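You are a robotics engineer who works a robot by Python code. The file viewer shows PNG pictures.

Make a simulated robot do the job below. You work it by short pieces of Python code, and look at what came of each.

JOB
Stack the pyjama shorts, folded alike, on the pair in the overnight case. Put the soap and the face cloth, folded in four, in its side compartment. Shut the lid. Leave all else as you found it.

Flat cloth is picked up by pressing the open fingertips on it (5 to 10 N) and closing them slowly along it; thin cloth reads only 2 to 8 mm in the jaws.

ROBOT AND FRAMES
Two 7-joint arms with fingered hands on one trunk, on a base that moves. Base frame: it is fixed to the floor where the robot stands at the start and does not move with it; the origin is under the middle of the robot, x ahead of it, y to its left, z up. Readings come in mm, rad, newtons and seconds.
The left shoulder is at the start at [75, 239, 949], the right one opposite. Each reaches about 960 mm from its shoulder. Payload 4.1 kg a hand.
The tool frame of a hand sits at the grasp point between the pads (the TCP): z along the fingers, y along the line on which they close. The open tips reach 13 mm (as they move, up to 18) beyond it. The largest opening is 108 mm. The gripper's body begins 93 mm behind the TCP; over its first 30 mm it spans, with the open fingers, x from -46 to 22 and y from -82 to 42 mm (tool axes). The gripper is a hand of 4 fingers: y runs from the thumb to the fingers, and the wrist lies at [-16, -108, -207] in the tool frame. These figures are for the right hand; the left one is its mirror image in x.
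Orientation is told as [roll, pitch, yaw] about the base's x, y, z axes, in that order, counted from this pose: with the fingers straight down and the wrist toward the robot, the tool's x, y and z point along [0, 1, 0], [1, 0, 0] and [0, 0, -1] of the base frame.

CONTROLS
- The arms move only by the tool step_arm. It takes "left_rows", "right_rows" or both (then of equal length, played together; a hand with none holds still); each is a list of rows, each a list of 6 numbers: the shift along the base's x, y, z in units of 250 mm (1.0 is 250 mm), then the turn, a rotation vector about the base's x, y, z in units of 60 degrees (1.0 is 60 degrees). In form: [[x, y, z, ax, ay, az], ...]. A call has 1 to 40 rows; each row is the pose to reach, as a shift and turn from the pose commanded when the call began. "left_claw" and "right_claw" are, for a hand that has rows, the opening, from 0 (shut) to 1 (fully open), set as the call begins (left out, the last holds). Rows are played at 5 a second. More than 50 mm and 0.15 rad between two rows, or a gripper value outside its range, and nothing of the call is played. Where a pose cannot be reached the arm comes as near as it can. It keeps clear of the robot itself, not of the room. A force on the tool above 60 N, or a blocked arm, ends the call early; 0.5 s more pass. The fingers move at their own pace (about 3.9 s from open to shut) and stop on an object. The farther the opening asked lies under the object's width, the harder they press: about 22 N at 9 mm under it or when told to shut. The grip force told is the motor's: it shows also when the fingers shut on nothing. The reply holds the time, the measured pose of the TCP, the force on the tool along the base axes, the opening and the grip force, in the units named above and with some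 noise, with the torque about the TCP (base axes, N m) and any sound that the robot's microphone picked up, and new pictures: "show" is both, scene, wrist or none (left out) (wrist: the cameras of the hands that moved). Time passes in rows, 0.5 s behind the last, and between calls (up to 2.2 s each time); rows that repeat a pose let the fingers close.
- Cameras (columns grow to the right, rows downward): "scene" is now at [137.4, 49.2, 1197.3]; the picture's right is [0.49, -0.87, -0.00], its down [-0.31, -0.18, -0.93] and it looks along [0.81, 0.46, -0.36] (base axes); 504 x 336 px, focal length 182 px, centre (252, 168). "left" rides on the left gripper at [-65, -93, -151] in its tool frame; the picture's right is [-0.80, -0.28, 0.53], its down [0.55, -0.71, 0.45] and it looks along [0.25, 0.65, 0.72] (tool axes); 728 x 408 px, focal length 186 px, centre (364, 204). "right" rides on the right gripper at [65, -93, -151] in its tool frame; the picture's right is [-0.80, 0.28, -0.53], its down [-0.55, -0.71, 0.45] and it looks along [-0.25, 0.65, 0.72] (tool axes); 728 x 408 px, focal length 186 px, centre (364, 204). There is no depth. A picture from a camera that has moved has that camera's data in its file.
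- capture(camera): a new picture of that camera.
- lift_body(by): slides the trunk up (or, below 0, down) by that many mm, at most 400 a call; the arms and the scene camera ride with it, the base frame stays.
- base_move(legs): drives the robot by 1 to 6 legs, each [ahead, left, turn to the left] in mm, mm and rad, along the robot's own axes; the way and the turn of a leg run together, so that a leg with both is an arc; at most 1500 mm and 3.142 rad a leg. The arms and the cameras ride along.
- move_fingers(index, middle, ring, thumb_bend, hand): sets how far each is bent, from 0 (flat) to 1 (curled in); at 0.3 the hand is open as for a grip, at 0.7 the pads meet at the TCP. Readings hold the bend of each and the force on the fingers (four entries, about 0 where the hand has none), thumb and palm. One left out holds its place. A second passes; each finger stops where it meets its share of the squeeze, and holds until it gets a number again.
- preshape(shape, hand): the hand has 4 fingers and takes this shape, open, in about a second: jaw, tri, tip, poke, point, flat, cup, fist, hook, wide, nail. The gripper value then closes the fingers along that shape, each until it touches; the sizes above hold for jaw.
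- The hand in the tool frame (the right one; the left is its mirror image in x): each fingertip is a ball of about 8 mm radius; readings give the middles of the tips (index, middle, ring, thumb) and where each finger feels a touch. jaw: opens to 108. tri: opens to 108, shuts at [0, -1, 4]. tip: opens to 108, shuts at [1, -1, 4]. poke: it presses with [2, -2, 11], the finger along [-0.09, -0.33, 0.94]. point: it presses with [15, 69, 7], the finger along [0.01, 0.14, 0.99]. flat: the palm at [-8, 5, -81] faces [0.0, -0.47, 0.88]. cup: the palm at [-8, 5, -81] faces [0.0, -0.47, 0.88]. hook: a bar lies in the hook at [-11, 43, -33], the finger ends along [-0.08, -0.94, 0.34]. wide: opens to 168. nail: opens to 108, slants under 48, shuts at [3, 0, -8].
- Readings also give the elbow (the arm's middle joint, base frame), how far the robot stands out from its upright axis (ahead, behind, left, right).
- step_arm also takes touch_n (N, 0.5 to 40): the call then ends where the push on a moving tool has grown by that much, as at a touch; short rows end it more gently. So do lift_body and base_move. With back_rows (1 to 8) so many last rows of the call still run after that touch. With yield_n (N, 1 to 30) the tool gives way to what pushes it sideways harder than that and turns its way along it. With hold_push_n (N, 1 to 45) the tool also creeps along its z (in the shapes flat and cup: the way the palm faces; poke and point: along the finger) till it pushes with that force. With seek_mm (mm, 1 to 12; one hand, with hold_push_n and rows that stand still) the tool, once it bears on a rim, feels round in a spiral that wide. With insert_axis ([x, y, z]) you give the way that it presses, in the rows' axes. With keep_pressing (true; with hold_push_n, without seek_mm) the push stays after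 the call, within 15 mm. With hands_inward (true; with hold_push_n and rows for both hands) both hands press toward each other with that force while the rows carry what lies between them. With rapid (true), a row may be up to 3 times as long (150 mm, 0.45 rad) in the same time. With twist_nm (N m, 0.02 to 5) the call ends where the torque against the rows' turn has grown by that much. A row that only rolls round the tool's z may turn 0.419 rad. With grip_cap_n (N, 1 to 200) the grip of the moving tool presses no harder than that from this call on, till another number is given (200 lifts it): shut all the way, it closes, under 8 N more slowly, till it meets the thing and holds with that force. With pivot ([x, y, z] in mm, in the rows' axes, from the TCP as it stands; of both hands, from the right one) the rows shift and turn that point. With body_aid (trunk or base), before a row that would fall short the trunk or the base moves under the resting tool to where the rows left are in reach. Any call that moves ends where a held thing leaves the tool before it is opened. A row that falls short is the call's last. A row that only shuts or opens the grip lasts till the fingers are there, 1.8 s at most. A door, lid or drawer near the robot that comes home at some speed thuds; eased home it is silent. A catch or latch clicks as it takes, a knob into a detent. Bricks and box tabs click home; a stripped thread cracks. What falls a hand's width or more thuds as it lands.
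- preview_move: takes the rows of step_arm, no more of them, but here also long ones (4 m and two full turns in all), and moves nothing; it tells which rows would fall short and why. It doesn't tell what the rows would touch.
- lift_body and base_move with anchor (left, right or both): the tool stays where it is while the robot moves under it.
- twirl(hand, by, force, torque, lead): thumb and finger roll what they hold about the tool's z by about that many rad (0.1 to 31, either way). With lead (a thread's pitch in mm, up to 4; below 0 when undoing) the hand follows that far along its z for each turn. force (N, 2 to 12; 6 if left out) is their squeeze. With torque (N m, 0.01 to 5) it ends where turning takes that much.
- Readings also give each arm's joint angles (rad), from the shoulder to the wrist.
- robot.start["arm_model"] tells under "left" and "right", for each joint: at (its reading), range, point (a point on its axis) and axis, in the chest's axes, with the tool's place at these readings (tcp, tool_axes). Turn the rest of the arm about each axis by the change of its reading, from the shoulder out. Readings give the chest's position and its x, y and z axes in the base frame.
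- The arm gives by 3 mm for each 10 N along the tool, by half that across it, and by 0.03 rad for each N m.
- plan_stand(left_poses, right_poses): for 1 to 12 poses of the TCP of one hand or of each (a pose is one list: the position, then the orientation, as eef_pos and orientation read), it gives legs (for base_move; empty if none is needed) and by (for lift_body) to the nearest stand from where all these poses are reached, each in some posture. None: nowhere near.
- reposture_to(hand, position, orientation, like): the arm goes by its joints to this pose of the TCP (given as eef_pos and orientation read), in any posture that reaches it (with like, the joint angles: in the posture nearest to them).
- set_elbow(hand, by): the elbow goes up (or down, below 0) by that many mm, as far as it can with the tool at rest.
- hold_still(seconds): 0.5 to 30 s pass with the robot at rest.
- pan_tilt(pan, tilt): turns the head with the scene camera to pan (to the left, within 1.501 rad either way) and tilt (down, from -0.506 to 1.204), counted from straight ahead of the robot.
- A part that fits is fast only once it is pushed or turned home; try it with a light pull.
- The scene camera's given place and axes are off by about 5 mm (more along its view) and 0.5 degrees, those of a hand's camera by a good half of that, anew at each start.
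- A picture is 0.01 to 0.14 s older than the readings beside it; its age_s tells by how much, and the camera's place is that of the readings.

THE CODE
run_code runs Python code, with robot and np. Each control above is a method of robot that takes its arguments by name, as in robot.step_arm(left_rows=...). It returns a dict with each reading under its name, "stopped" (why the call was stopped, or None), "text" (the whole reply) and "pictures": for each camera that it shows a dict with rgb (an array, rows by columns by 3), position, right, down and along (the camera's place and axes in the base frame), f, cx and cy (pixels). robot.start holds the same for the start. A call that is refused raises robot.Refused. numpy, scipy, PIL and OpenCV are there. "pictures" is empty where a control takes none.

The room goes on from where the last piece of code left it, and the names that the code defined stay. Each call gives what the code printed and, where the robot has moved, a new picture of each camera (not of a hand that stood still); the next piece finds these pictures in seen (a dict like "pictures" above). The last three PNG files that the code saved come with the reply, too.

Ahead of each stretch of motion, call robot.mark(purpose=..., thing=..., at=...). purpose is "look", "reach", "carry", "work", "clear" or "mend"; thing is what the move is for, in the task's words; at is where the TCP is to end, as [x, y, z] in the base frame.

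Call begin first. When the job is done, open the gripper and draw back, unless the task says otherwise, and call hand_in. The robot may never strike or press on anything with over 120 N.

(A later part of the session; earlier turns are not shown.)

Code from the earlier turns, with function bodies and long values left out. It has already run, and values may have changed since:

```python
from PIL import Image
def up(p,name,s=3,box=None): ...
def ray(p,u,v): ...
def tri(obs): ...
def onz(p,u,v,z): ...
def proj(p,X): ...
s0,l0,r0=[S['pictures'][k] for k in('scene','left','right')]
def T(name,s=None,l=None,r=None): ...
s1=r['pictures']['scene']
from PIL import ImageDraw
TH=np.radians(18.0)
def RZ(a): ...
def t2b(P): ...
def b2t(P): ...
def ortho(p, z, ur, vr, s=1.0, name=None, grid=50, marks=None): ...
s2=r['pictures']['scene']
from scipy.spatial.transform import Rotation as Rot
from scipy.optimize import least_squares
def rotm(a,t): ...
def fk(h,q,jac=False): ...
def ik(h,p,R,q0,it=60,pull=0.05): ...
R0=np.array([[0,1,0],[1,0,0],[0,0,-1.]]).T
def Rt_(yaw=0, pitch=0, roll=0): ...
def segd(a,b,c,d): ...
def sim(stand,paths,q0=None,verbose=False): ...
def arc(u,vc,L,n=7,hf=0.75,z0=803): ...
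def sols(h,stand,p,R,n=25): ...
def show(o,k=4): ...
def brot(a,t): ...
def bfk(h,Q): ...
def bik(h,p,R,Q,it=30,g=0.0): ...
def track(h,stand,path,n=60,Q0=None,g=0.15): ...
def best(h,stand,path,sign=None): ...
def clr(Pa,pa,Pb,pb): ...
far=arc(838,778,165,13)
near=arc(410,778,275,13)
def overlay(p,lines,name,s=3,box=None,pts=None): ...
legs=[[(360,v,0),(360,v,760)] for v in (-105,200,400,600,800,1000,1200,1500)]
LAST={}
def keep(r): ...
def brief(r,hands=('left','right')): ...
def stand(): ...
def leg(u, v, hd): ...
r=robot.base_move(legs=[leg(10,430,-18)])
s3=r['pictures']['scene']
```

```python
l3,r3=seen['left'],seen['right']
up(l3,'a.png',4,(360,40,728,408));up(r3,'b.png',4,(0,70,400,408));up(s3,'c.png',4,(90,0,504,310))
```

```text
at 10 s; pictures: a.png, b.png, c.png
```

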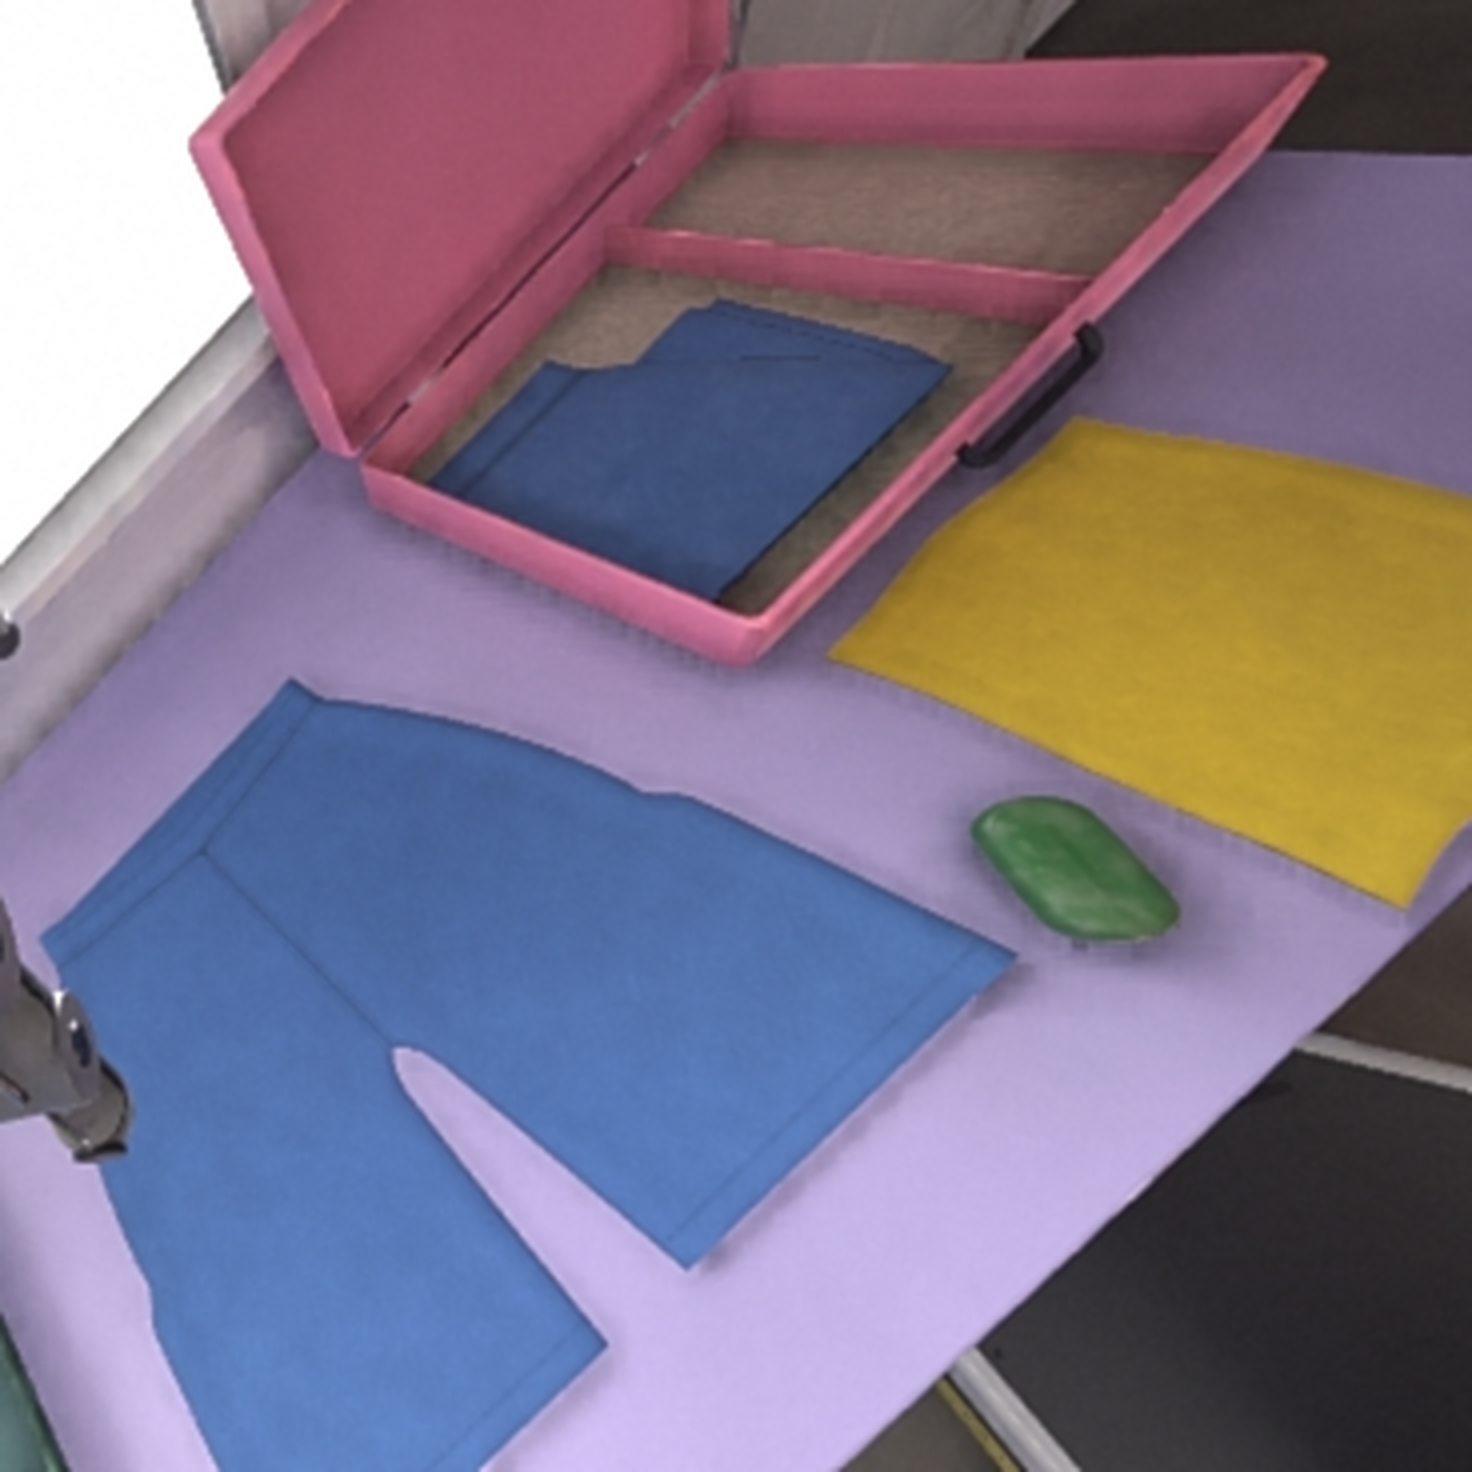

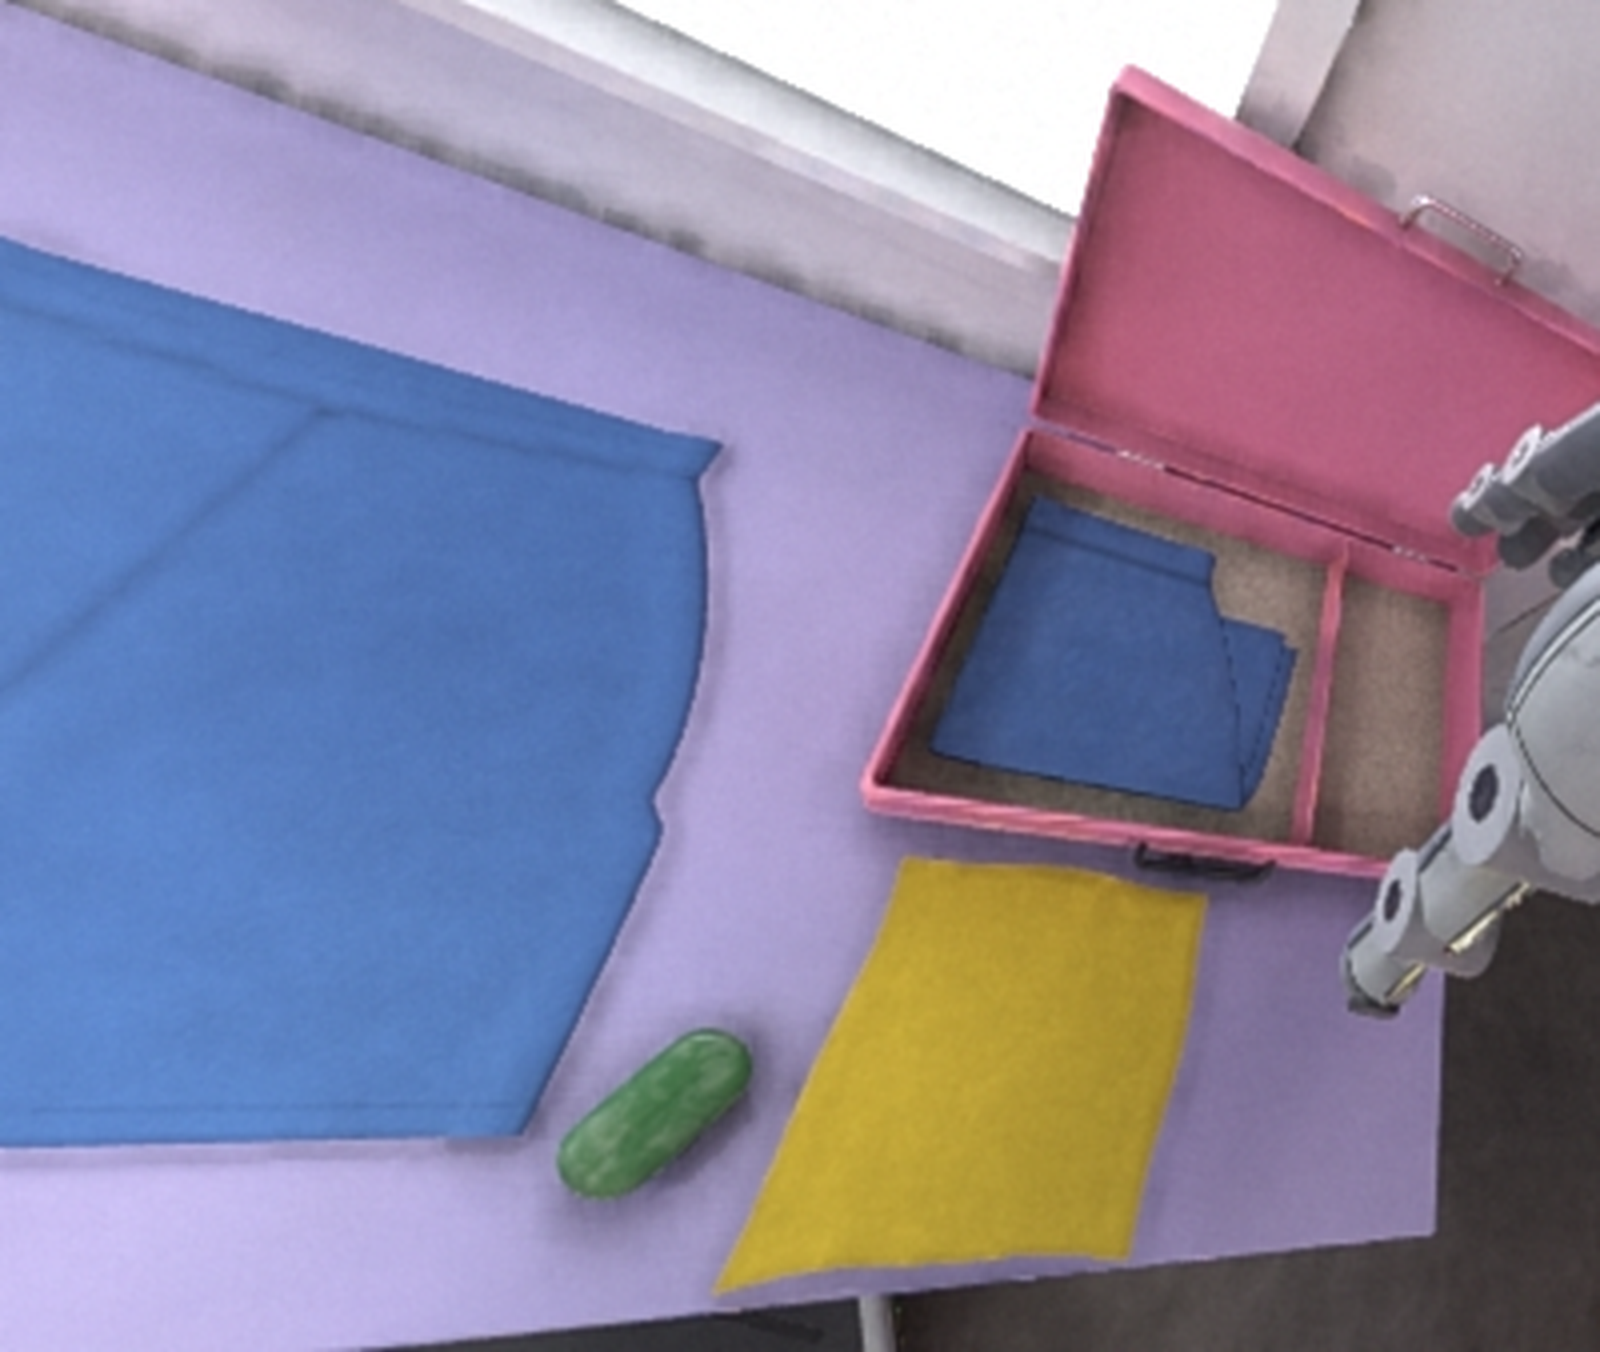

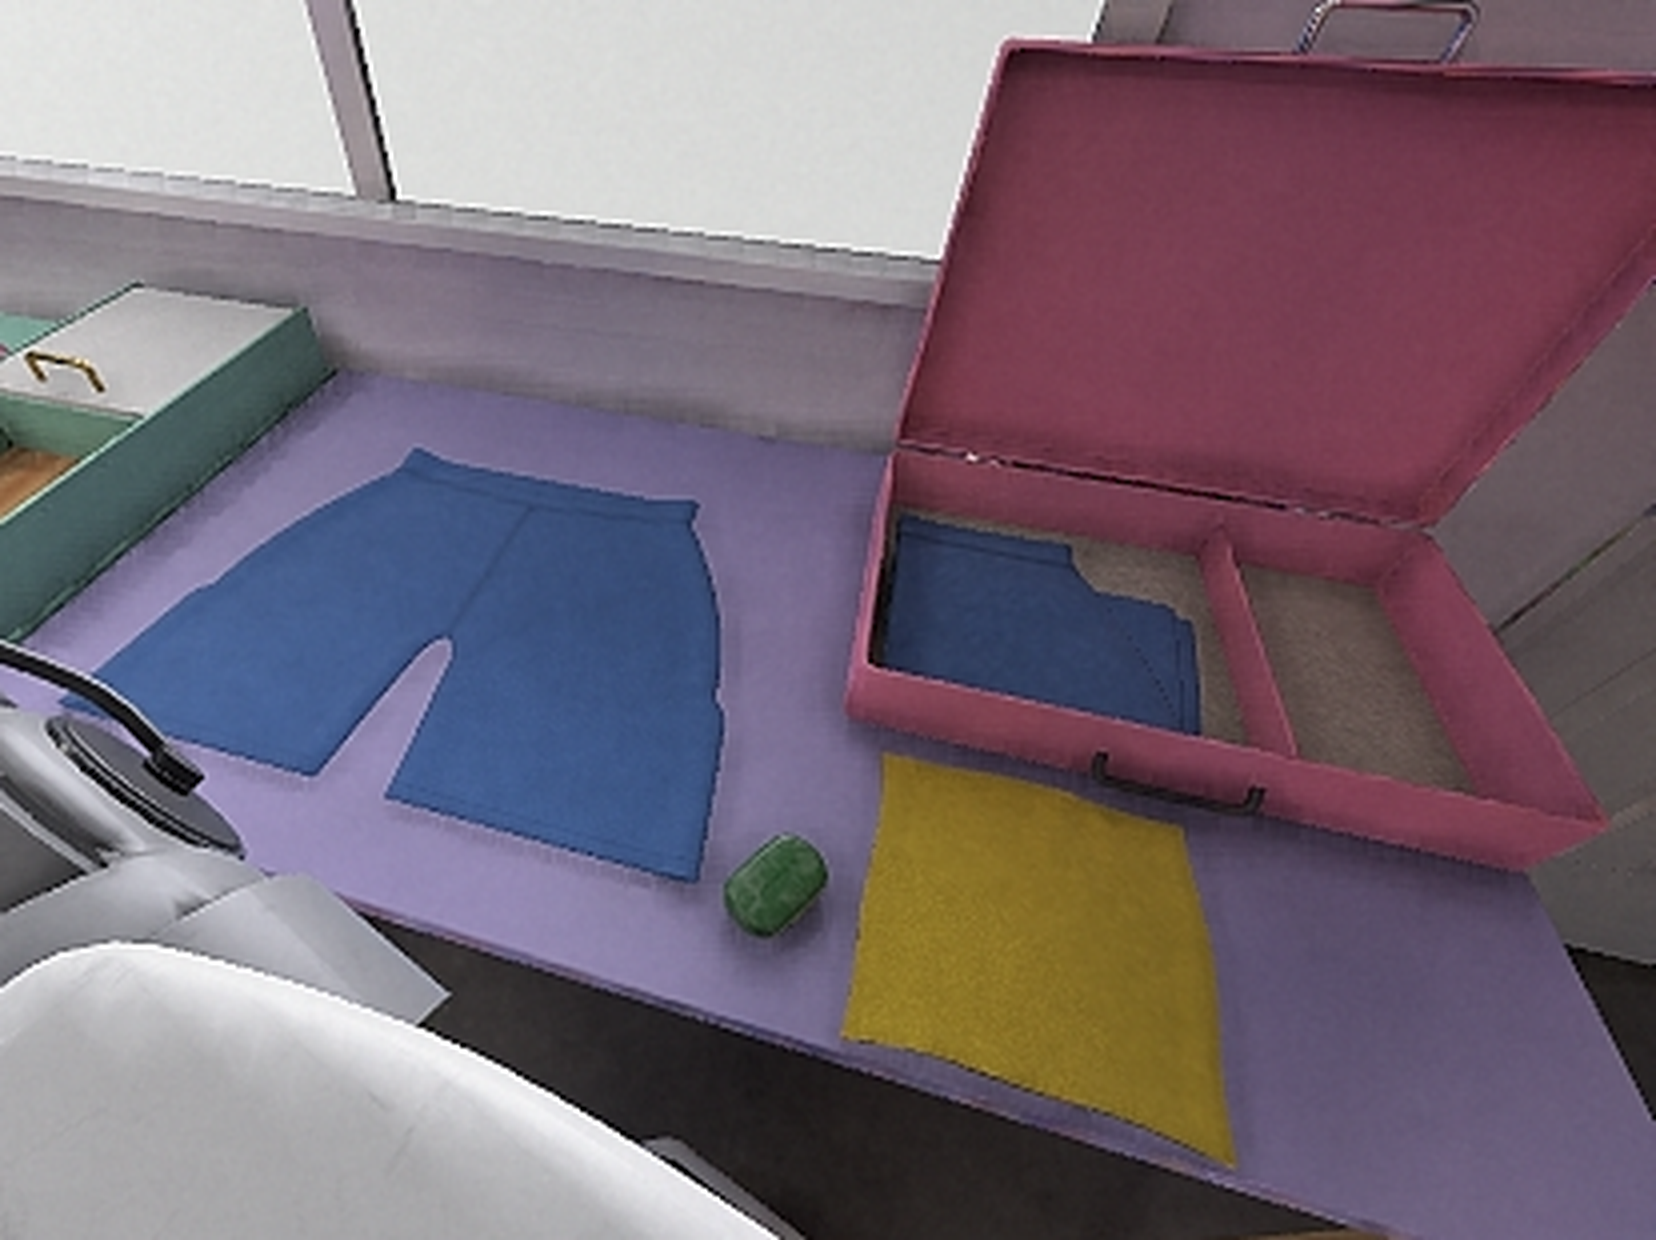

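```python
OBS=[]
def add(cam,p,off,s,**kw):
    for k,(x,y) in kw.items(): OBS.append((cam,p,k,off[0]+x/s,off[1]+y/s))
add('left',l3,(360,40),4,wR=(291,679),wL=(41,938),T=(204,853),cr=(398,1047),hRo=(1018,957),hRi=(688,1269),hLi=(608,1344),nR=(645,793),cA=(827,656),cB=(1075,419),cC=(1407,909),mwR=(547,361),ml2=(720,299),mfR=(953,367),flBR=(724,137))
add('right',r3,(0,70),4,wR=(723,443),T=(327,411),nR=(653,801),hRo=(524,1135),cA=(903,858),cB=(1208,897),cC=(714,1295),cD=(1130,1256),mwL=(1035,497),mwR=(1214,552),ml1=(1286,633),ml2=(1298,649),mfR=(1243,808),mfL=(930,750),tc=(1434,1233),lhL=(1423,201),lhR=(1520,253),flBR=(1450,601))
add('scene',s3,(90,0),4,wL=(415,448),wR=(697,501),T=(531,508),cr=(444,637),hRo=(698,881),hRi=(386,796),hLi=(317,776),nR=(716,695),cA=(884,753),cB=(1183,827),cC=(841,1037),cD=(1237,1166),mwL=(900,516),mwR=(1070,545),ml1=(1175,604),ml2=(1192,622),lhL=(1322,5),lhR=(1474,8),flBR=(1376,584))
add('scene',s0,(0,0),3,cA=(530,702),cB=(759,738),cC=(303,967),wL=(305,529),wR=(499,550),cr=(215,645),hRo=(268,820),hRi=(22,771),mwR=(756,559),mwL=(646,548),ml1=(813,588),ml2=(827,598),lhL=(775,247),lhR=(845,247))
add('scene',s1,(0,0),3,cA=(828,509),cB=(1043,618),cC=(664,629),cD=(899,826),wL=(668,322),wR=(812,372),cr=(612,397),hRo=(642,526))
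add('scene',s2,(0,0),3,cA=(446,123),cB=(722,152),cC=(326,355),cD=(660,400),hRo=(212,252),tc=(1042,452))
add('left',l0,(0,0),2,cA=(919,588),cB=(1066,444),cD=(1452,652),wL=(531,695),T=(612,656),lhL=(626,100),lhR=(683,37))
add('left',l0,(360,150),7,mwL=(104,467),mwR=(358,209),ml1=(604,122),ml2=(654,106),mfR=(1004,346),mfL=(482,853))
add('right',r0,(0,80),5,mwL=(398,79),mwR=(890,274),ml1=(1036,431),ml2=(1064,465),mfR=(790,731))
add('right',r0,(0,0),2,cB=(254,521))
CAL={c:np.zeros(7) for c in('scene','left','right')}
def corr(p,c):
    A=np.array([p['right'],p['down'],p['along']]).T;B=A@Rot.from_rotvec(c[3:6]).as_matrix()
    q=dict(p);q.update(position=np.array(p['position'])+A@c[:3],right=B[:,0],down=B[:,1],along=B[:,2],f=p['f']*(1+c[6]));return q
def bundle():
    names=sorted({o[2] for o in OBS});X0=np.array([tri([(o[1],o[3],o[4]) for o in OBS if o[2]==n])[0] for n in names])
    cams=['scene','left','right'];sig={'scene':[4,4,7,.009,.009,.009,.002],'left':[3,3,4,.005,.005,.005,.002],'right':[3,3,4,.005,.005,.005,.002]}
    def f(x):
        C={c:x[7*i:7*i+7]*sig[c] for i,c in enumerate(cams)};X=x[21:].reshape(-1,3);cache={};r=[]
        for c,p,n,u,v in OBS:
            if id(p) not in cache: cache[id(p)]=corr(p,C[c])
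            r.extend((proj(cache[id(p)],X[names.index(n)])-[u,v])/0.5)
        return np.r_[r,x[:21]]
    s=least_squares(f,np.r_[np.zeros(21),X0.ravel()],loss='soft_l1')
    for i,c in enumerate(cams): CAL[c]=s.x[7*i:7*i+7]*sig[c];print(c,np.round(CAL[c][:3],1),np.round(np.degrees(CAL[c][3:6]),2).tolist(),round(CAL[c][6],4))
    print('rms px',np.sqrt(np.mean(s.fun[:-21]**2))*0.5)
    return {n:b2t(x) for n,x in zip(names,s.x[21:].reshape(-1,3))}
LM=bundle()
for n in LM:print(n,LM[n])
def C(p,cam):return corr(p,CAL[cam])
print('hLo',b2t(onz(C(s3,'scene'),90+58/4,704/4,LM['hRo'][2])))
```

```text
scene [-4.3  1.4  5. ] [-0.53, 0.38, 0.31] 0.0001
left [-3.1 -4.   2.3] [0.05, 0.02, -0.56] 0.0003
right [ 0.6 -2.3 -3.1] [0.15, 0.16, 0.06] -0.0009
rms px 0.35579712484243686
T [806.6 780.  788.1]
cA [559.3 332.5 785.8]
cB [554.7  85.3 786.3]
cC [308.9 340.4 785.5]
cD [304.4  92.1 784.2]
cr [579.1 778.8 783.9]
flBR [ 938.  -167.3  792.7]
hLi [392.5 815.5 783.9]
hRi [391.7 745.5 783.2]
hRo [390.  465.7 788.3]
lhL [1005.3  146.9 1248.7]
lhR [1012.5   48.6 1247.8]
mfL [638.  343.3 811.5]
mfR [632.5  71.5 799.1]
ml1 [827.8  56.4 799.8]
ml2 [815.   37.8 794. ]
mwL [907.3 343.2 798.7]
mwR [901.2 153.8 798.9]
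nR [580.2 495.2 787.6]
tc [ 298.6 -177.9  784.6]
wL [868.9 968.8 796.5]
wR [868.4 583.7 791.1]
hLo [ 391.3 1095.4  788.3]
at 10 s; pictures: none, as the robot has not moved
```

```python
ZT=783.0
r=robot.base_move(legs=[leg(45,870,-22)]);brief(r);print(stand(),r['stands out'])
s4=r['pictures']['scene']
far=arc(838,790,142,13,0.8,800);near=arc(412,790,266,13,0.8,800)
pl=[(far[0]+[0,0,100],Rt_(-75))]+[(p,Rt_(-75)) for p in far]
pr=[(near[0]+[0,0,100],Rt_(90))]+[(p,Rt_(90,25*max(0,(i-6)/6))) for i,p in enumerate(near)]
bl=best('left',stand(),pl);br=best('right',stand(),pr)
for b in (bl[-1],br[-1],br[1]):
    print(b[0]);
    for i in (0,1,4,7,10,13):print('  ',np.round(b[1][i],2).tolist(),b[2][i,3])
print(clr(bl[-1][2],pl,br[-1][2],pr))
ortho(C(s4,'scene'),786,(280,960),(350,1250),1.5,'o1.png')
```

```text
t 13.7 stopped None
  left T [ 649.4 1184.2 1373.3] ori [0.002, 0.007, -0.063] F [-0.4  0.6 -0.1] w 107.6 g 0.0 ff [0.0, 0.0, 0.0, 0.0, 0.1, 0.1] q [0.24, 2.14, 0.52, 1.61, 2.06, -1.59, 0.37]
  right T [ 555.5  629.  1410.8] ori [0.0, 0.003, -0.065] F [0.6 0.4 0.5] w 107.9 g 0.1 ff [0.0, 0.0, 0.0, 0.0, 0.1, 0.1] q [2.34, 0.86, -1.34, 1.14, -1.41, 1.72, -2.32]
(np.float64(49.660782327661515), np.float64(881.6026807460402), np.float64(-21.781521447863433), 1138.0) [650.0, 290.0, 630.0, 390.0]
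0.9
   [1.25, 1.21, -1.28, 1.51, 1.93, -0.84, -0.51] [ 556.9 1245.4 1169.6]
   [1.12, 1.12, -1.31, 1.43, 1.9, -0.72, -0.59] [ 562.5 1231.8 1117.9]
   [1.25, 1.13, -1.29, 1.49, 1.86, -0.81, -0.44] [ 570.  1219.  1153.9]
   [1.36, 0.95, -1.31, 1.41, 1.78, -0.85, -0.27] [ 593.  1148.5 1161.7]
   [1.38, 0.7, -1.33, 1.19, 1.71, -0.82, -0.23] [ 601.6 1054.8 1135.2]
   [1.31, 0.5, -1.32, 0.95, 1.69, -0.76, -0.34] [ 588.9  994.  1083.9]
0.15
   [1.89, 0.09, -1.64, 1.99, 1.25, -0.48, 0.55] [ 421.6  631.5 1241.6]
   [1.68, -0.0, -1.79, 1.89, 1.0, -0.47, 0.61] [ 429.4  635.9 1150. ]
   [1.97, 0.33, -1.64, 2.18, 1.41, -0.43, 0.43] [ 396.4  559.5 1302.3]
   [1.89, 0.87, -1.5, 2.37, 2.0, -0.62, -0.23] [ 291.4  384.  1322.7]
   [1.38, 1.28, -1.29, 2.21, 2.38, -0.88, -1.04] [ 152.4  265.2 1208.4]
   [0.9, 1.18, -1.13, 1.82, 2.48, -1.08, -1.57] [ 125.2  260.6 1079. ]
0.33
   [2.05, 0.05, -1.85, 1.65, -0.74, 0.26, 2.59] [ 408.1  667.1 1286.8]
   [1.91, -0.08, -1.99, 1.57, -0.75, 0.14, 2.51] [ 422.   687.2 1215.6]
   [2.09, 0.29, -1.87, 1.86, -0.63, 0.28, 2.43] [ 387.8  588.6 1333.8]
   [1.97, 0.84, -1.83, 2.06, -0.67, 0.57, 2.21] [ 295.8  398.2 1337.1]
   [1.44, 1.26, -1.67, 1.96, -0.57, 0.87, 1.61] [ 160.3  267.8 1209.9]
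   [1.01, 1.18, -1.6, 1.61, -0.4, 1.05, 1.07] [ 138.4  261.6 1092.6]
205
at 14 s; pictures: scene, right, left, o1.png
```

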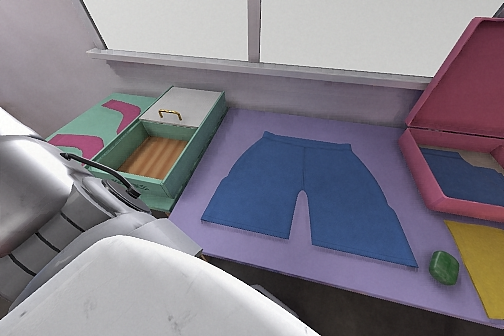

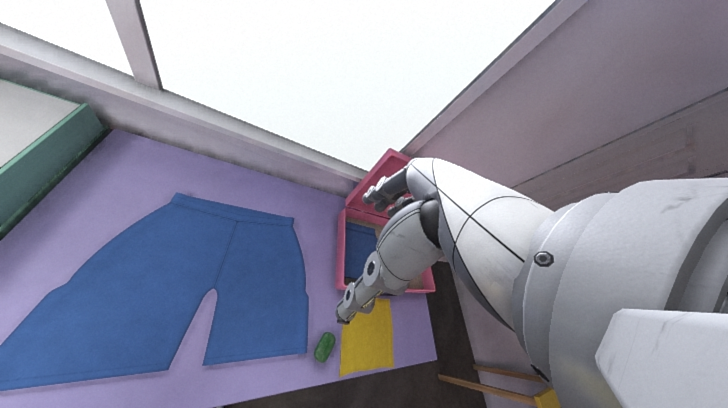

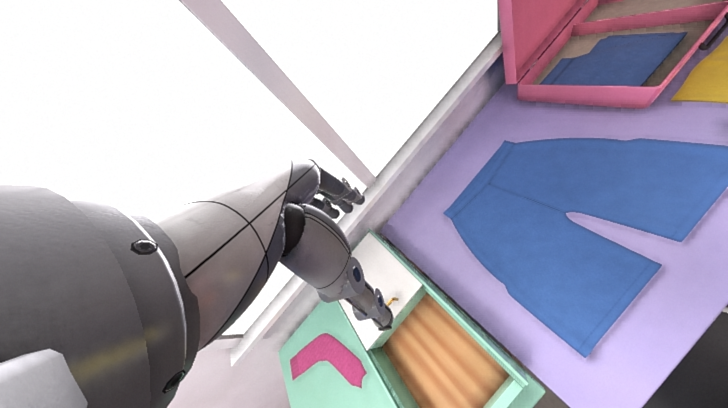

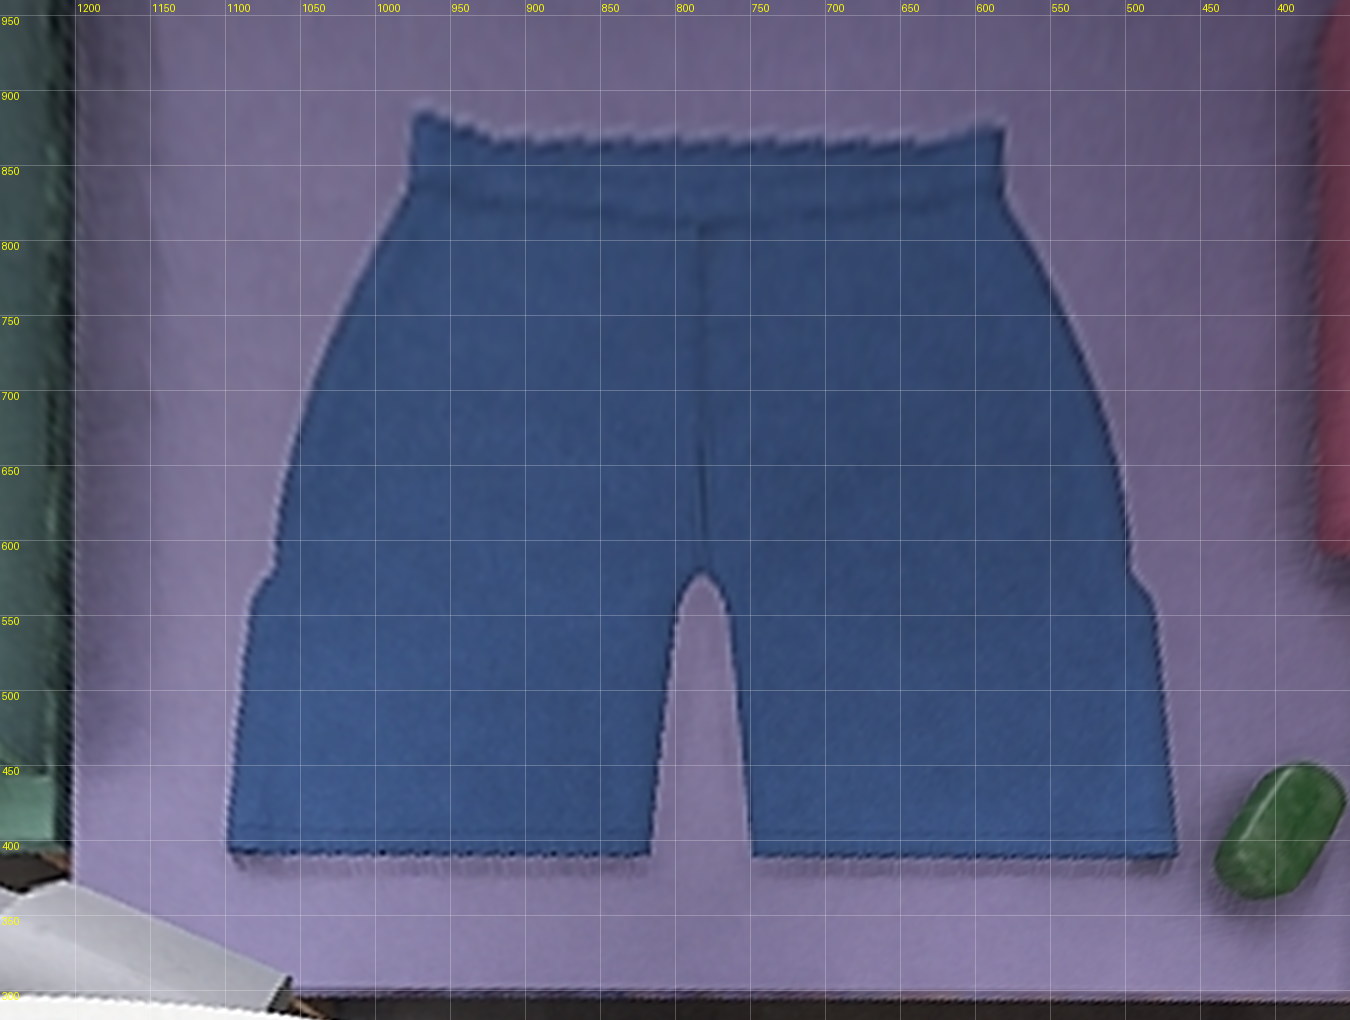

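```python
def ori(Rt): return Rot.from_matrix(RZ(TH)@Rt@R0.T).as_euler('xyz').tolist()
def curR(h): return RZ(-TH)@Rot.from_euler('xyz',LAST[h+'_orientation']).as_matrix()@R0
def curP(h): return b2t(LAST[h+'_eef_pos'])
def jpath(h,qa,qb,n=11):
    u,v,hd,z=stand();Rc=RZ(np.radians(hd));c=np.array([u,v,z])
    Q=np.array(qa)+(np.array(qb)-np.array(qa))*np.linspace(0,1,n)[:,None];p,R,pts,J=bfk(h,Q)
    P=p@Rc.T+c;d=(P[-1]-P[0])/np.linalg.norm(P[-1]-P[0])
    for a,e in zip(P,pts[:,3]@Rc.T+c):print('  ',a,round(np.linalg.norm(np.cross(a-P[0],d))),e)
qL=bl[-1][1][0];qR=br[-1][1][0]
jpath('left',LAST['left_joint angles'],qL);print();jpath('right',LAST['right_joint angles'],qR);print();jpath('right',LAST['right_joint angles'],br[1][1][0])
```

```text
[ 643.5 1184.2 1378.9] 0 [ 319.  1365.5 1364. ]
   [ 676.9 1211.3 1335.8] 50 [ 331.6 1382.9 1332.1]
   [ 710.4 1224.8 1285.7] 90 [ 349.  1393.8 1300. ]
   [ 742.9 1223.3 1231.1] 117 [ 370.7 1397.7 1268.8]
   [ 772.8 1206.9 1174.7] 132 [ 395.9 1394.4 1240.1]
   [ 798.6 1176.7 1118.9] 133 [ 423.5 1384.1 1215.1]
   [ 818.8 1135.5 1065.9] 121 [ 452.5 1367.1 1194.6]
   [ 832.5 1086.4 1016.9] 98 [ 481.6 1343.9 1179.5]
   [ 839.5 1033.5  972.7] 68 [ 509.4 1315.3 1170.2]
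   [840.8 980.8 933.7] 34 [ 534.9 1282.1 1166.9]
   [838. 932. 900.] 0 [ 556.9 1245.4 1169.6]

   [ 547.7  630.1 1414.9] 0 [ 228.2  458.7 1457.4]
   [ 555.1  750.4 1370.9] 71 [ 257.1  473.3 1445.6]
   [ 537.6  860.1 1343.6] 135 [ 284.5  488.5 1430.8]
   [ 514.9  949.2 1334.1] 196 [ 310.3  504.3 1413.4]
   [ 505.1 1015.4 1331.7] 245 [ 334.   520.7 1393.6]
   [ 514.7 1061.3 1318.1] 273 [ 355.5  537.7 1371.6]
   [ 535.6 1091.2 1276.9] 276 [ 374.4  555.3 1347.9]
   [ 549.8 1107.3 1202.3] 251 [ 390.6  573.5 1322.6]
   [ 538.8 1108.6 1102. ] 197 [ 404.   592.2 1296.3]
   [ 492.2 1092.2  994.2] 112 [ 414.3  611.6 1269.1]
   [ 412. 1056.  900.] 0 [ 421.6  631.5 1241.6]

   [ 547.7  630.1 1414.9] 0 [ 228.2  458.7 1457.4]
   [ 589.1  701.7 1374. ] 63 [ 255.   477.1 1449.4]
   [ 619.5  768.7 1331.4] 114 [ 280.5  496.3 1438.8]
   [ 638.6  827.7 1286.1] 151 [ 304.2  516.1 1425.9]
   [ 646.3  876.6 1235.9] 173 [ 326.1  536.6 1410.8]
   [ 641.4  915.7 1179.5] 178 [ 346.   557.5 1393.6]
   [ 622.2  947.2 1117.4] 168 [ 363.5  578.9 1374.8]
   [ 587.5  974.2 1052.9] 142 [ 378.6  600.6 1354.4]
   [ 537.8 1000.   991.5] 103 [ 391.2  622.6 1332.8]
   [ 477.  1027.   939.2] 54 [ 401.   644.8 1310.2]
   [ 412. 1056.  900.] 0 [ 408.1  667.1 1286.8]
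at 14 s; pictures: none, as the robot has not moved
```

```python
PL=np.array([838,934,865.]);PR=np.array([412,1060,865.])
robot.mark(purpose="reach",thing="pyjama shorts, left waist corner",at=t2b([838,934,797]).tolist())
try:
    brief(robot.reposture_to(hand='left',position=t2b(PL).tolist(),orientation=ori(Rt_(-75)),like=qL.tolist()))
    robot.mark(purpose="reach",thing="pyjama shorts, left hem corner",at=t2b([412,1060,797]).tolist())
    brief(robot.reposture_to(hand='right',position=t2b(PR).tolist(),orientation=ori(Rt_(90)),like=qR.tolist()))
except robot.Refused as e: print('refused',e)
```

```text
t 16.8 stopped None
  left T [839.7 933.9 863.7] ori [-0.002, 0.0, -0.997] F [ 0.3 -0.2 -0.4] w 107.6 g 0.0 ff [0.0, 0.0, 0.0, 0.0, 0.0, 0.0] q [1.2, 1.2, -1.28, 1.51, 1.91, -0.81, -0.52]
  right T [ 555.2  630.  1411.2] ori [0.0, 0.003, -0.065] F [ 0.1 -0.3  0.7] w 107.9 g 0.2 ff [0.1, 0.0, 0.0, 0.0, 0.0, 0.1] q [2.34, 0.85, -1.34, 1.14, -1.41, 1.73, -2.32]
t 21.1 stopped None
  left T [839.3 934.5 863.3] ori [-0.002, -0.002, -0.997] F [-0.8 -0.7  1.1] w 107.6 g 0.1 ff [0.0, 0.1, 0.0, 0.0, 0.0, 0.0] q [1.2, 1.2, -1.28, 1.52, 1.9, -0.8, -0.52]
  right T [ 412.1 1060.3  864.8] ori [-0.002, 0.002, 1.887] F [ 1.8  0.4 -0.3] w 107.9 g 0.1 ff [0.1, 0.0, 0.0, 0.0, 0.0, 0.0] q [1.8, 0.05, -1.67, 1.97, 1.13, -0.51, 0.59]
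at 21 s; pictures: scene, right, left
```

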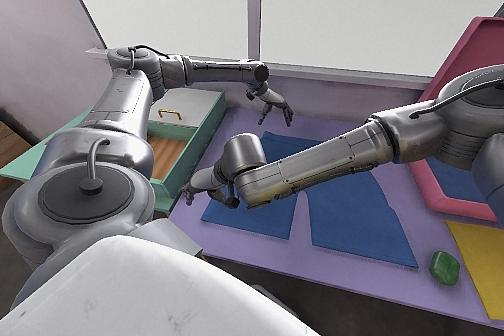

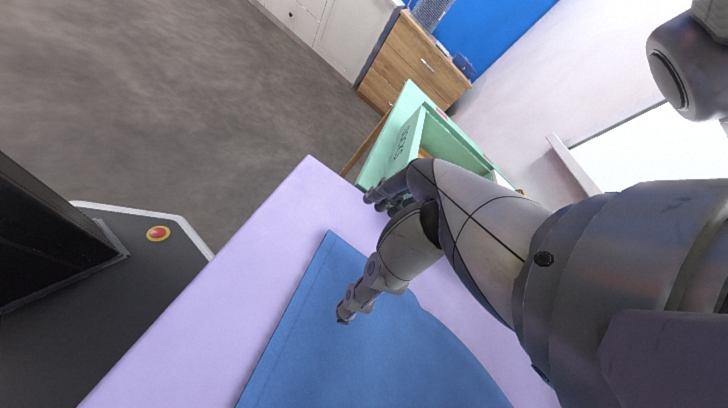

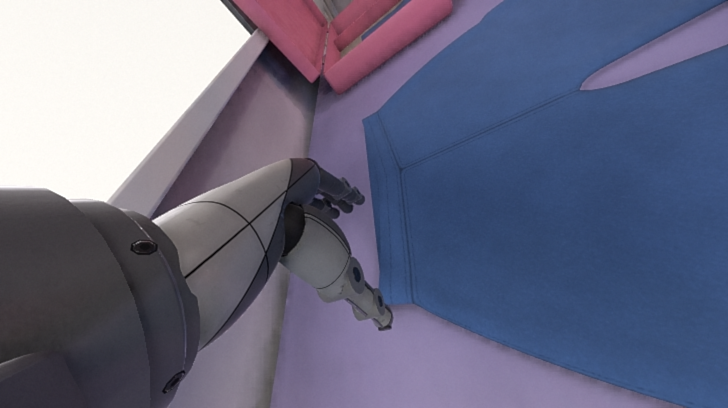

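```python
from scipy.spatial.transform import Slerp
def rows_of(h,poses,base=None):
    p0,Rb=base if base is not None else (curP(h),curR(h));out=[]
    for p,R in poses:
        out.append(np.r_[t2b(np.array(p)-p0)/250,t2b(Rot.from_matrix(R@Rb.T).as_rotvec())/np.radians(60)].tolist())
    return out
def lin(a,b,n,ease=True):
    s=np.arange(1,n+1)/n
    if ease: s=0.5*s+0.5*(0.5-0.5*np.cos(np.pi*s))
    sl=Slerp([0,1],Rot.from_matrix([a[1],b[1]]))
    return [(np.array(a[0])+(np.array(b[0])-np.array(a[0]))*t,sl(min(t,1)).as_matrix()) for t in s]
def cur(h): return (curP(h),curR(h))
def G(cam,p,u,v,z): return b2t(onz(C(p,cam),u,v,z))
l5,r5=seen['left'],seen['right']
print('hem corner',G('right',r5,329,229.5,788))
print('waist',G('left',l5,412,304,790),G('left',l5,384,305,794),'T',G('left',l5,401,168,786),'crotch',G('left',l5,579,90,785),'wR',G('left',l5,363,119,791))
far=arc(838,793,141,13,0.8,800);near=arc(412,795,265,13,0.72,800)
pl=[(p,Rt_(-75,-15*max(0,(i-6)/6))) for i,p in enumerate(far)]
pr=[(p,Rt_(90,25*max(0,(i-6)/6))) for i,p in enumerate(near)]
print(robot.preview_move(left_rows=rows_of('left',pl),right_rows=rows_of('right',pr))['text'])
ortho(C(l5,'left'),788,(720,920),(820,1060),4,'o1.png',grid=20)
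ortho(C(r5,'right'),787,(330,530),(940,1180),4,'o2.png',grid=20)
```

```text
hem corner [ 392.4 1098.8  788. ]
waist [830.2 981.6 790. ] [862.6 979.4 794. ] T [807.8 780.6 786. ] crotch [581.3 782.9 785. ] wR [867.3 585.9 791. ]
every row is in reach
left fingertips at the last pose, as now bent (base frame): [[619.0, 825.0, 782.0], [635.0, 834.0, 782.0], [651.0, 843.0, 786.0], [568.0, 932.0, 816.0]]
right fingertips at the last pose, as now bent (base frame): [[202.0, 682.0, 822.0], [220.0, 689.0, 823.0], [237.0, 693.0, 826.0], [251.0, 581.0, 772.0]]
at 21 s; pictures: scene, o1.png, o2.png
```

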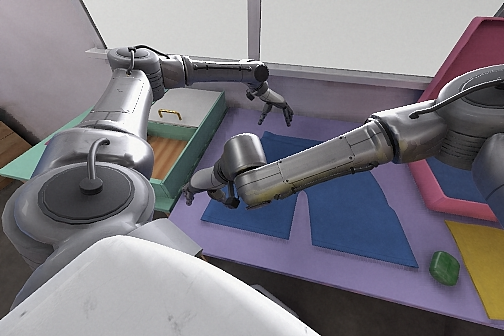

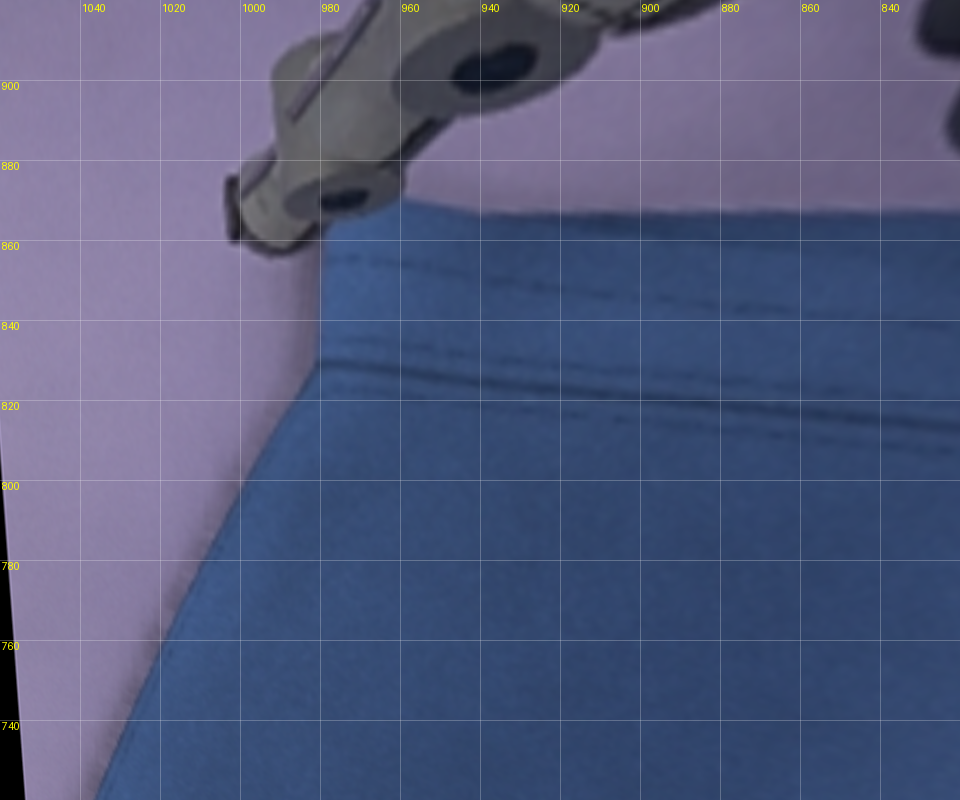

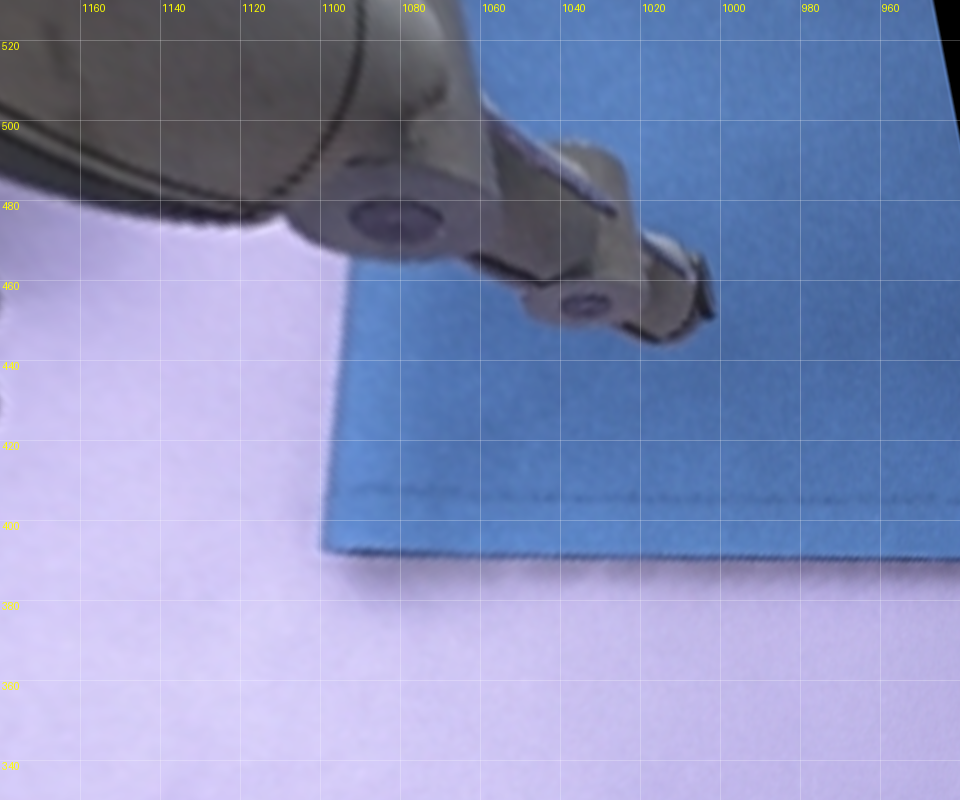

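```python
def mv(L=None,R=None,show='none',q=False,**kw):
    a={}
    if L is not None:a['left_rows']=rows_of('left',L)
    if R is not None:a['right_rows']=rows_of('right',R)
    r=robot.step_arm(show=show,**a,**kw)
    if q: keep(r)
    else: brief(r,[h for h,x in(('left',L),('right',R)) if x is not None])
    return r
def still(hands,n,show='none',**kw):
    r=robot.step_arm(show=show,**{h+'_rows':[[0]*6]*n for h in hands},**kw);brief(r,hands);return r
BOTH=('left','right')
mv(lin(cur('left'),([836,942,809],Rt_(-75)),10),lin(cur('right'),([413,1061,809],Rt_(90)),10),left_claw=0.42,right_claw=0.42)
r=still(BOTH,7,hold_push_n=7)
print(r['left_fingertips'],r['right_fingertips'])
```

```text
t 24.0 stopped None
  left T [834.5 941.6 811. ] ori [-0.002, 0.0, -0.995] F [1.  0.5 1.4] w 43.7 g 0.0 ff [0.1, 0.0, 0.0, 0.0, 0.0, 0.1] q [1.11, 1.17, -1.27, 1.5, 1.87, -0.74, -0.56]
  right T [ 412.9 1060.9  809.4] ori [-0.002, 0.002, 1.887] F [ 0.4 -0.3  1.2] w 45.3 g 0.0 ff [0.1, 0.0, 0.1, 0.0, 0.0, 0.0] q [1.68, -0.0, -1.74, 1.91, 1.01, -0.52, 0.6]
  > left joints allow a turn about the tool's z of: [1.222, -0.175]
  > right joints allow a turn about the tool's z of: [1.222, -0.175]
t 25.9 stopped None
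  left T [834.9 941.8 802.2] ori [-0.002, 0.0, -0.997] F [-0.9 -0.   1.2] w 43.7 g 0.0 ff [0.0, 0.1, 0.0, 0.0, 0.0, 0.1] q [1.1, 1.16, -1.27, 1.48, 1.87, -0.73, -0.57]
  right T [ 413.1 1060.5  799.8] ori [-0.002, 0.002, 1.887] F [0.4 0.2 1. ] w 45.3 g 0.1 ff [0.0, 0.0, 0.0, 0.1, 0.1, 0.0] q [1.66, -0.01, -1.76, 1.89, 1.0, -0.52, 0.59]
  > left joints allow a turn about the tool's z of: [1.047, -0.175]
  > right joints allow a turn about the tool's z of: [1.047, -0.175]
[[-9.2, 30.3, 4.0], [9.7, 31.0, 3.3], [27.0, 30.6, 0.7], [3.0, -31.5, 2.6]] [[8.7, 29.6, 3.6], [-9.4, 30.5, 3.6], [-27.1, 30.7, 0.1], [-2.6, -31.1, 2.4]]
at 26 s; pictures: scene, right, left
```

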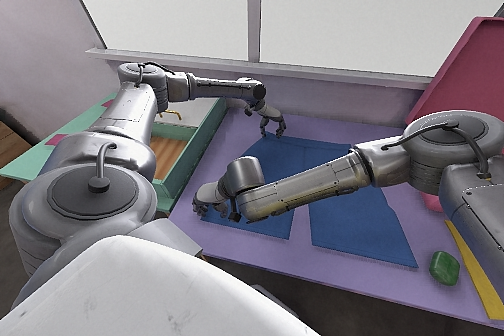

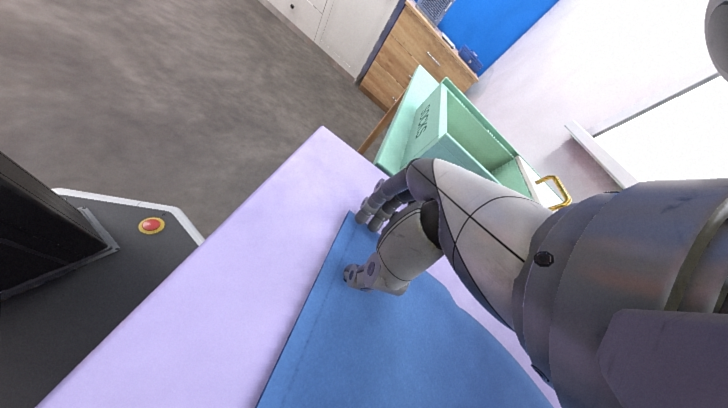

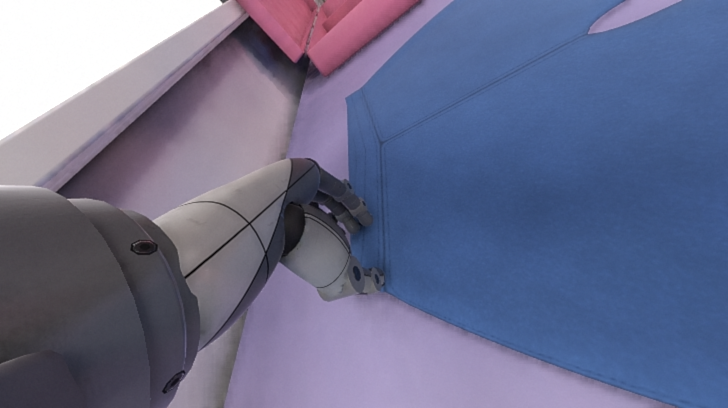

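```python
r=still(BOTH,12,hold_push_n=7)
```

```text
t 28.8 stopped None
  left T [834.8 941.2 793.7] ori [0.0, -0.004, -0.995] F [-1.8 -1.1  8.1] w 44.6 g 0.0 ff [0.1, 0.0, 0.0, 0.0, 0.0, 0.0] q [1.09, 1.14, -1.27, 1.47, 1.87, -0.72, -0.58]
  right T [ 413.2 1061.3  794.2] ori [-0.004, 0.002, 1.887] F [1.2 0.  7.1] w 45.9 g 0.0 ff [0.0, 0.1, 0.0, 0.0, 0.1, 0.0] q [1.64, -0.02, -1.77, 1.88, 0.99, -0.52, 0.59]
  > left joints allow a turn about the tool's z of: [1.047, -0.175]
  > right joints allow a turn about the tool's z of: [1.047, -0.175]
at 29 s; pictures: scene, right, left
```

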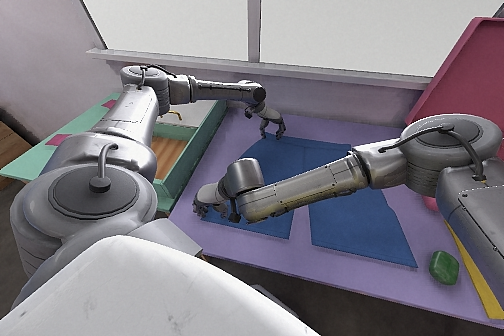

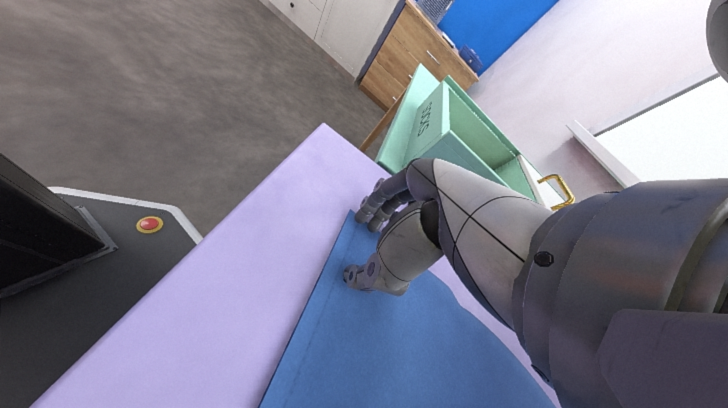

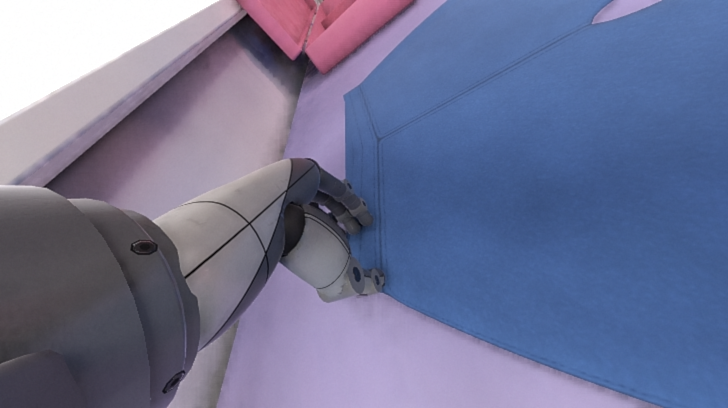

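```python
robot.mark(purpose="work",thing="pyjama shorts, pinch the left side",at=t2b([413,1061,794]).tolist())
r=still(BOTH,11,hold_push_n=7,left_claw=0,right_claw=0,show='wrist')
print(r['left_fingertips'],r['right_fingertips'])
up(r['pictures']['left'],'a.png',5,(270,130,470,330));up(r['pictures']['right'],'b.png',5,(270,130,470,330))
```

```text
t 33.5 stopped None
  left T [834.2 941.1 794.2] ori [-0.002, -0.002, -0.997] F [-3.7 -0.8  6.7] w 0.0 g 21.7 ff [0.0, 0.0, 0.0, 0.1, 0.0, 0.0] q [1.09, 1.14, -1.27, 1.47, 1.87, -0.73, -0.58]
  right T [ 413.1 1060.5  795.2] ori [0.0, 0.0, 1.882] F [ 2.6 -0.4  7.1] w 0.0 g 21.5 ff [0.0, 0.0, 0.1, 0.1, 0.0, 0.0] q [1.64, -0.01, -1.76, 1.88, 0.99, -0.52, 0.59]
  > left joints allow a turn about the tool's z of: [1.047, -0.175]
  > right joints allow a turn about the tool's z of: [1.047, -0.175]
[[-7.5, 3.3, 5.0], [9.3, 5.6, 3.1], [27.4, 1.0, 0.8], [-0.5, -12.9, 3.3]] [[9.4, 0.3, 4.1], [-10.9, 3.1, 3.8], [-27.0, 0.5, 0.7], [-0.5, -13.8, 3.5]]
at 34 s; pictures: scene, right, left, a.png, b.png
```

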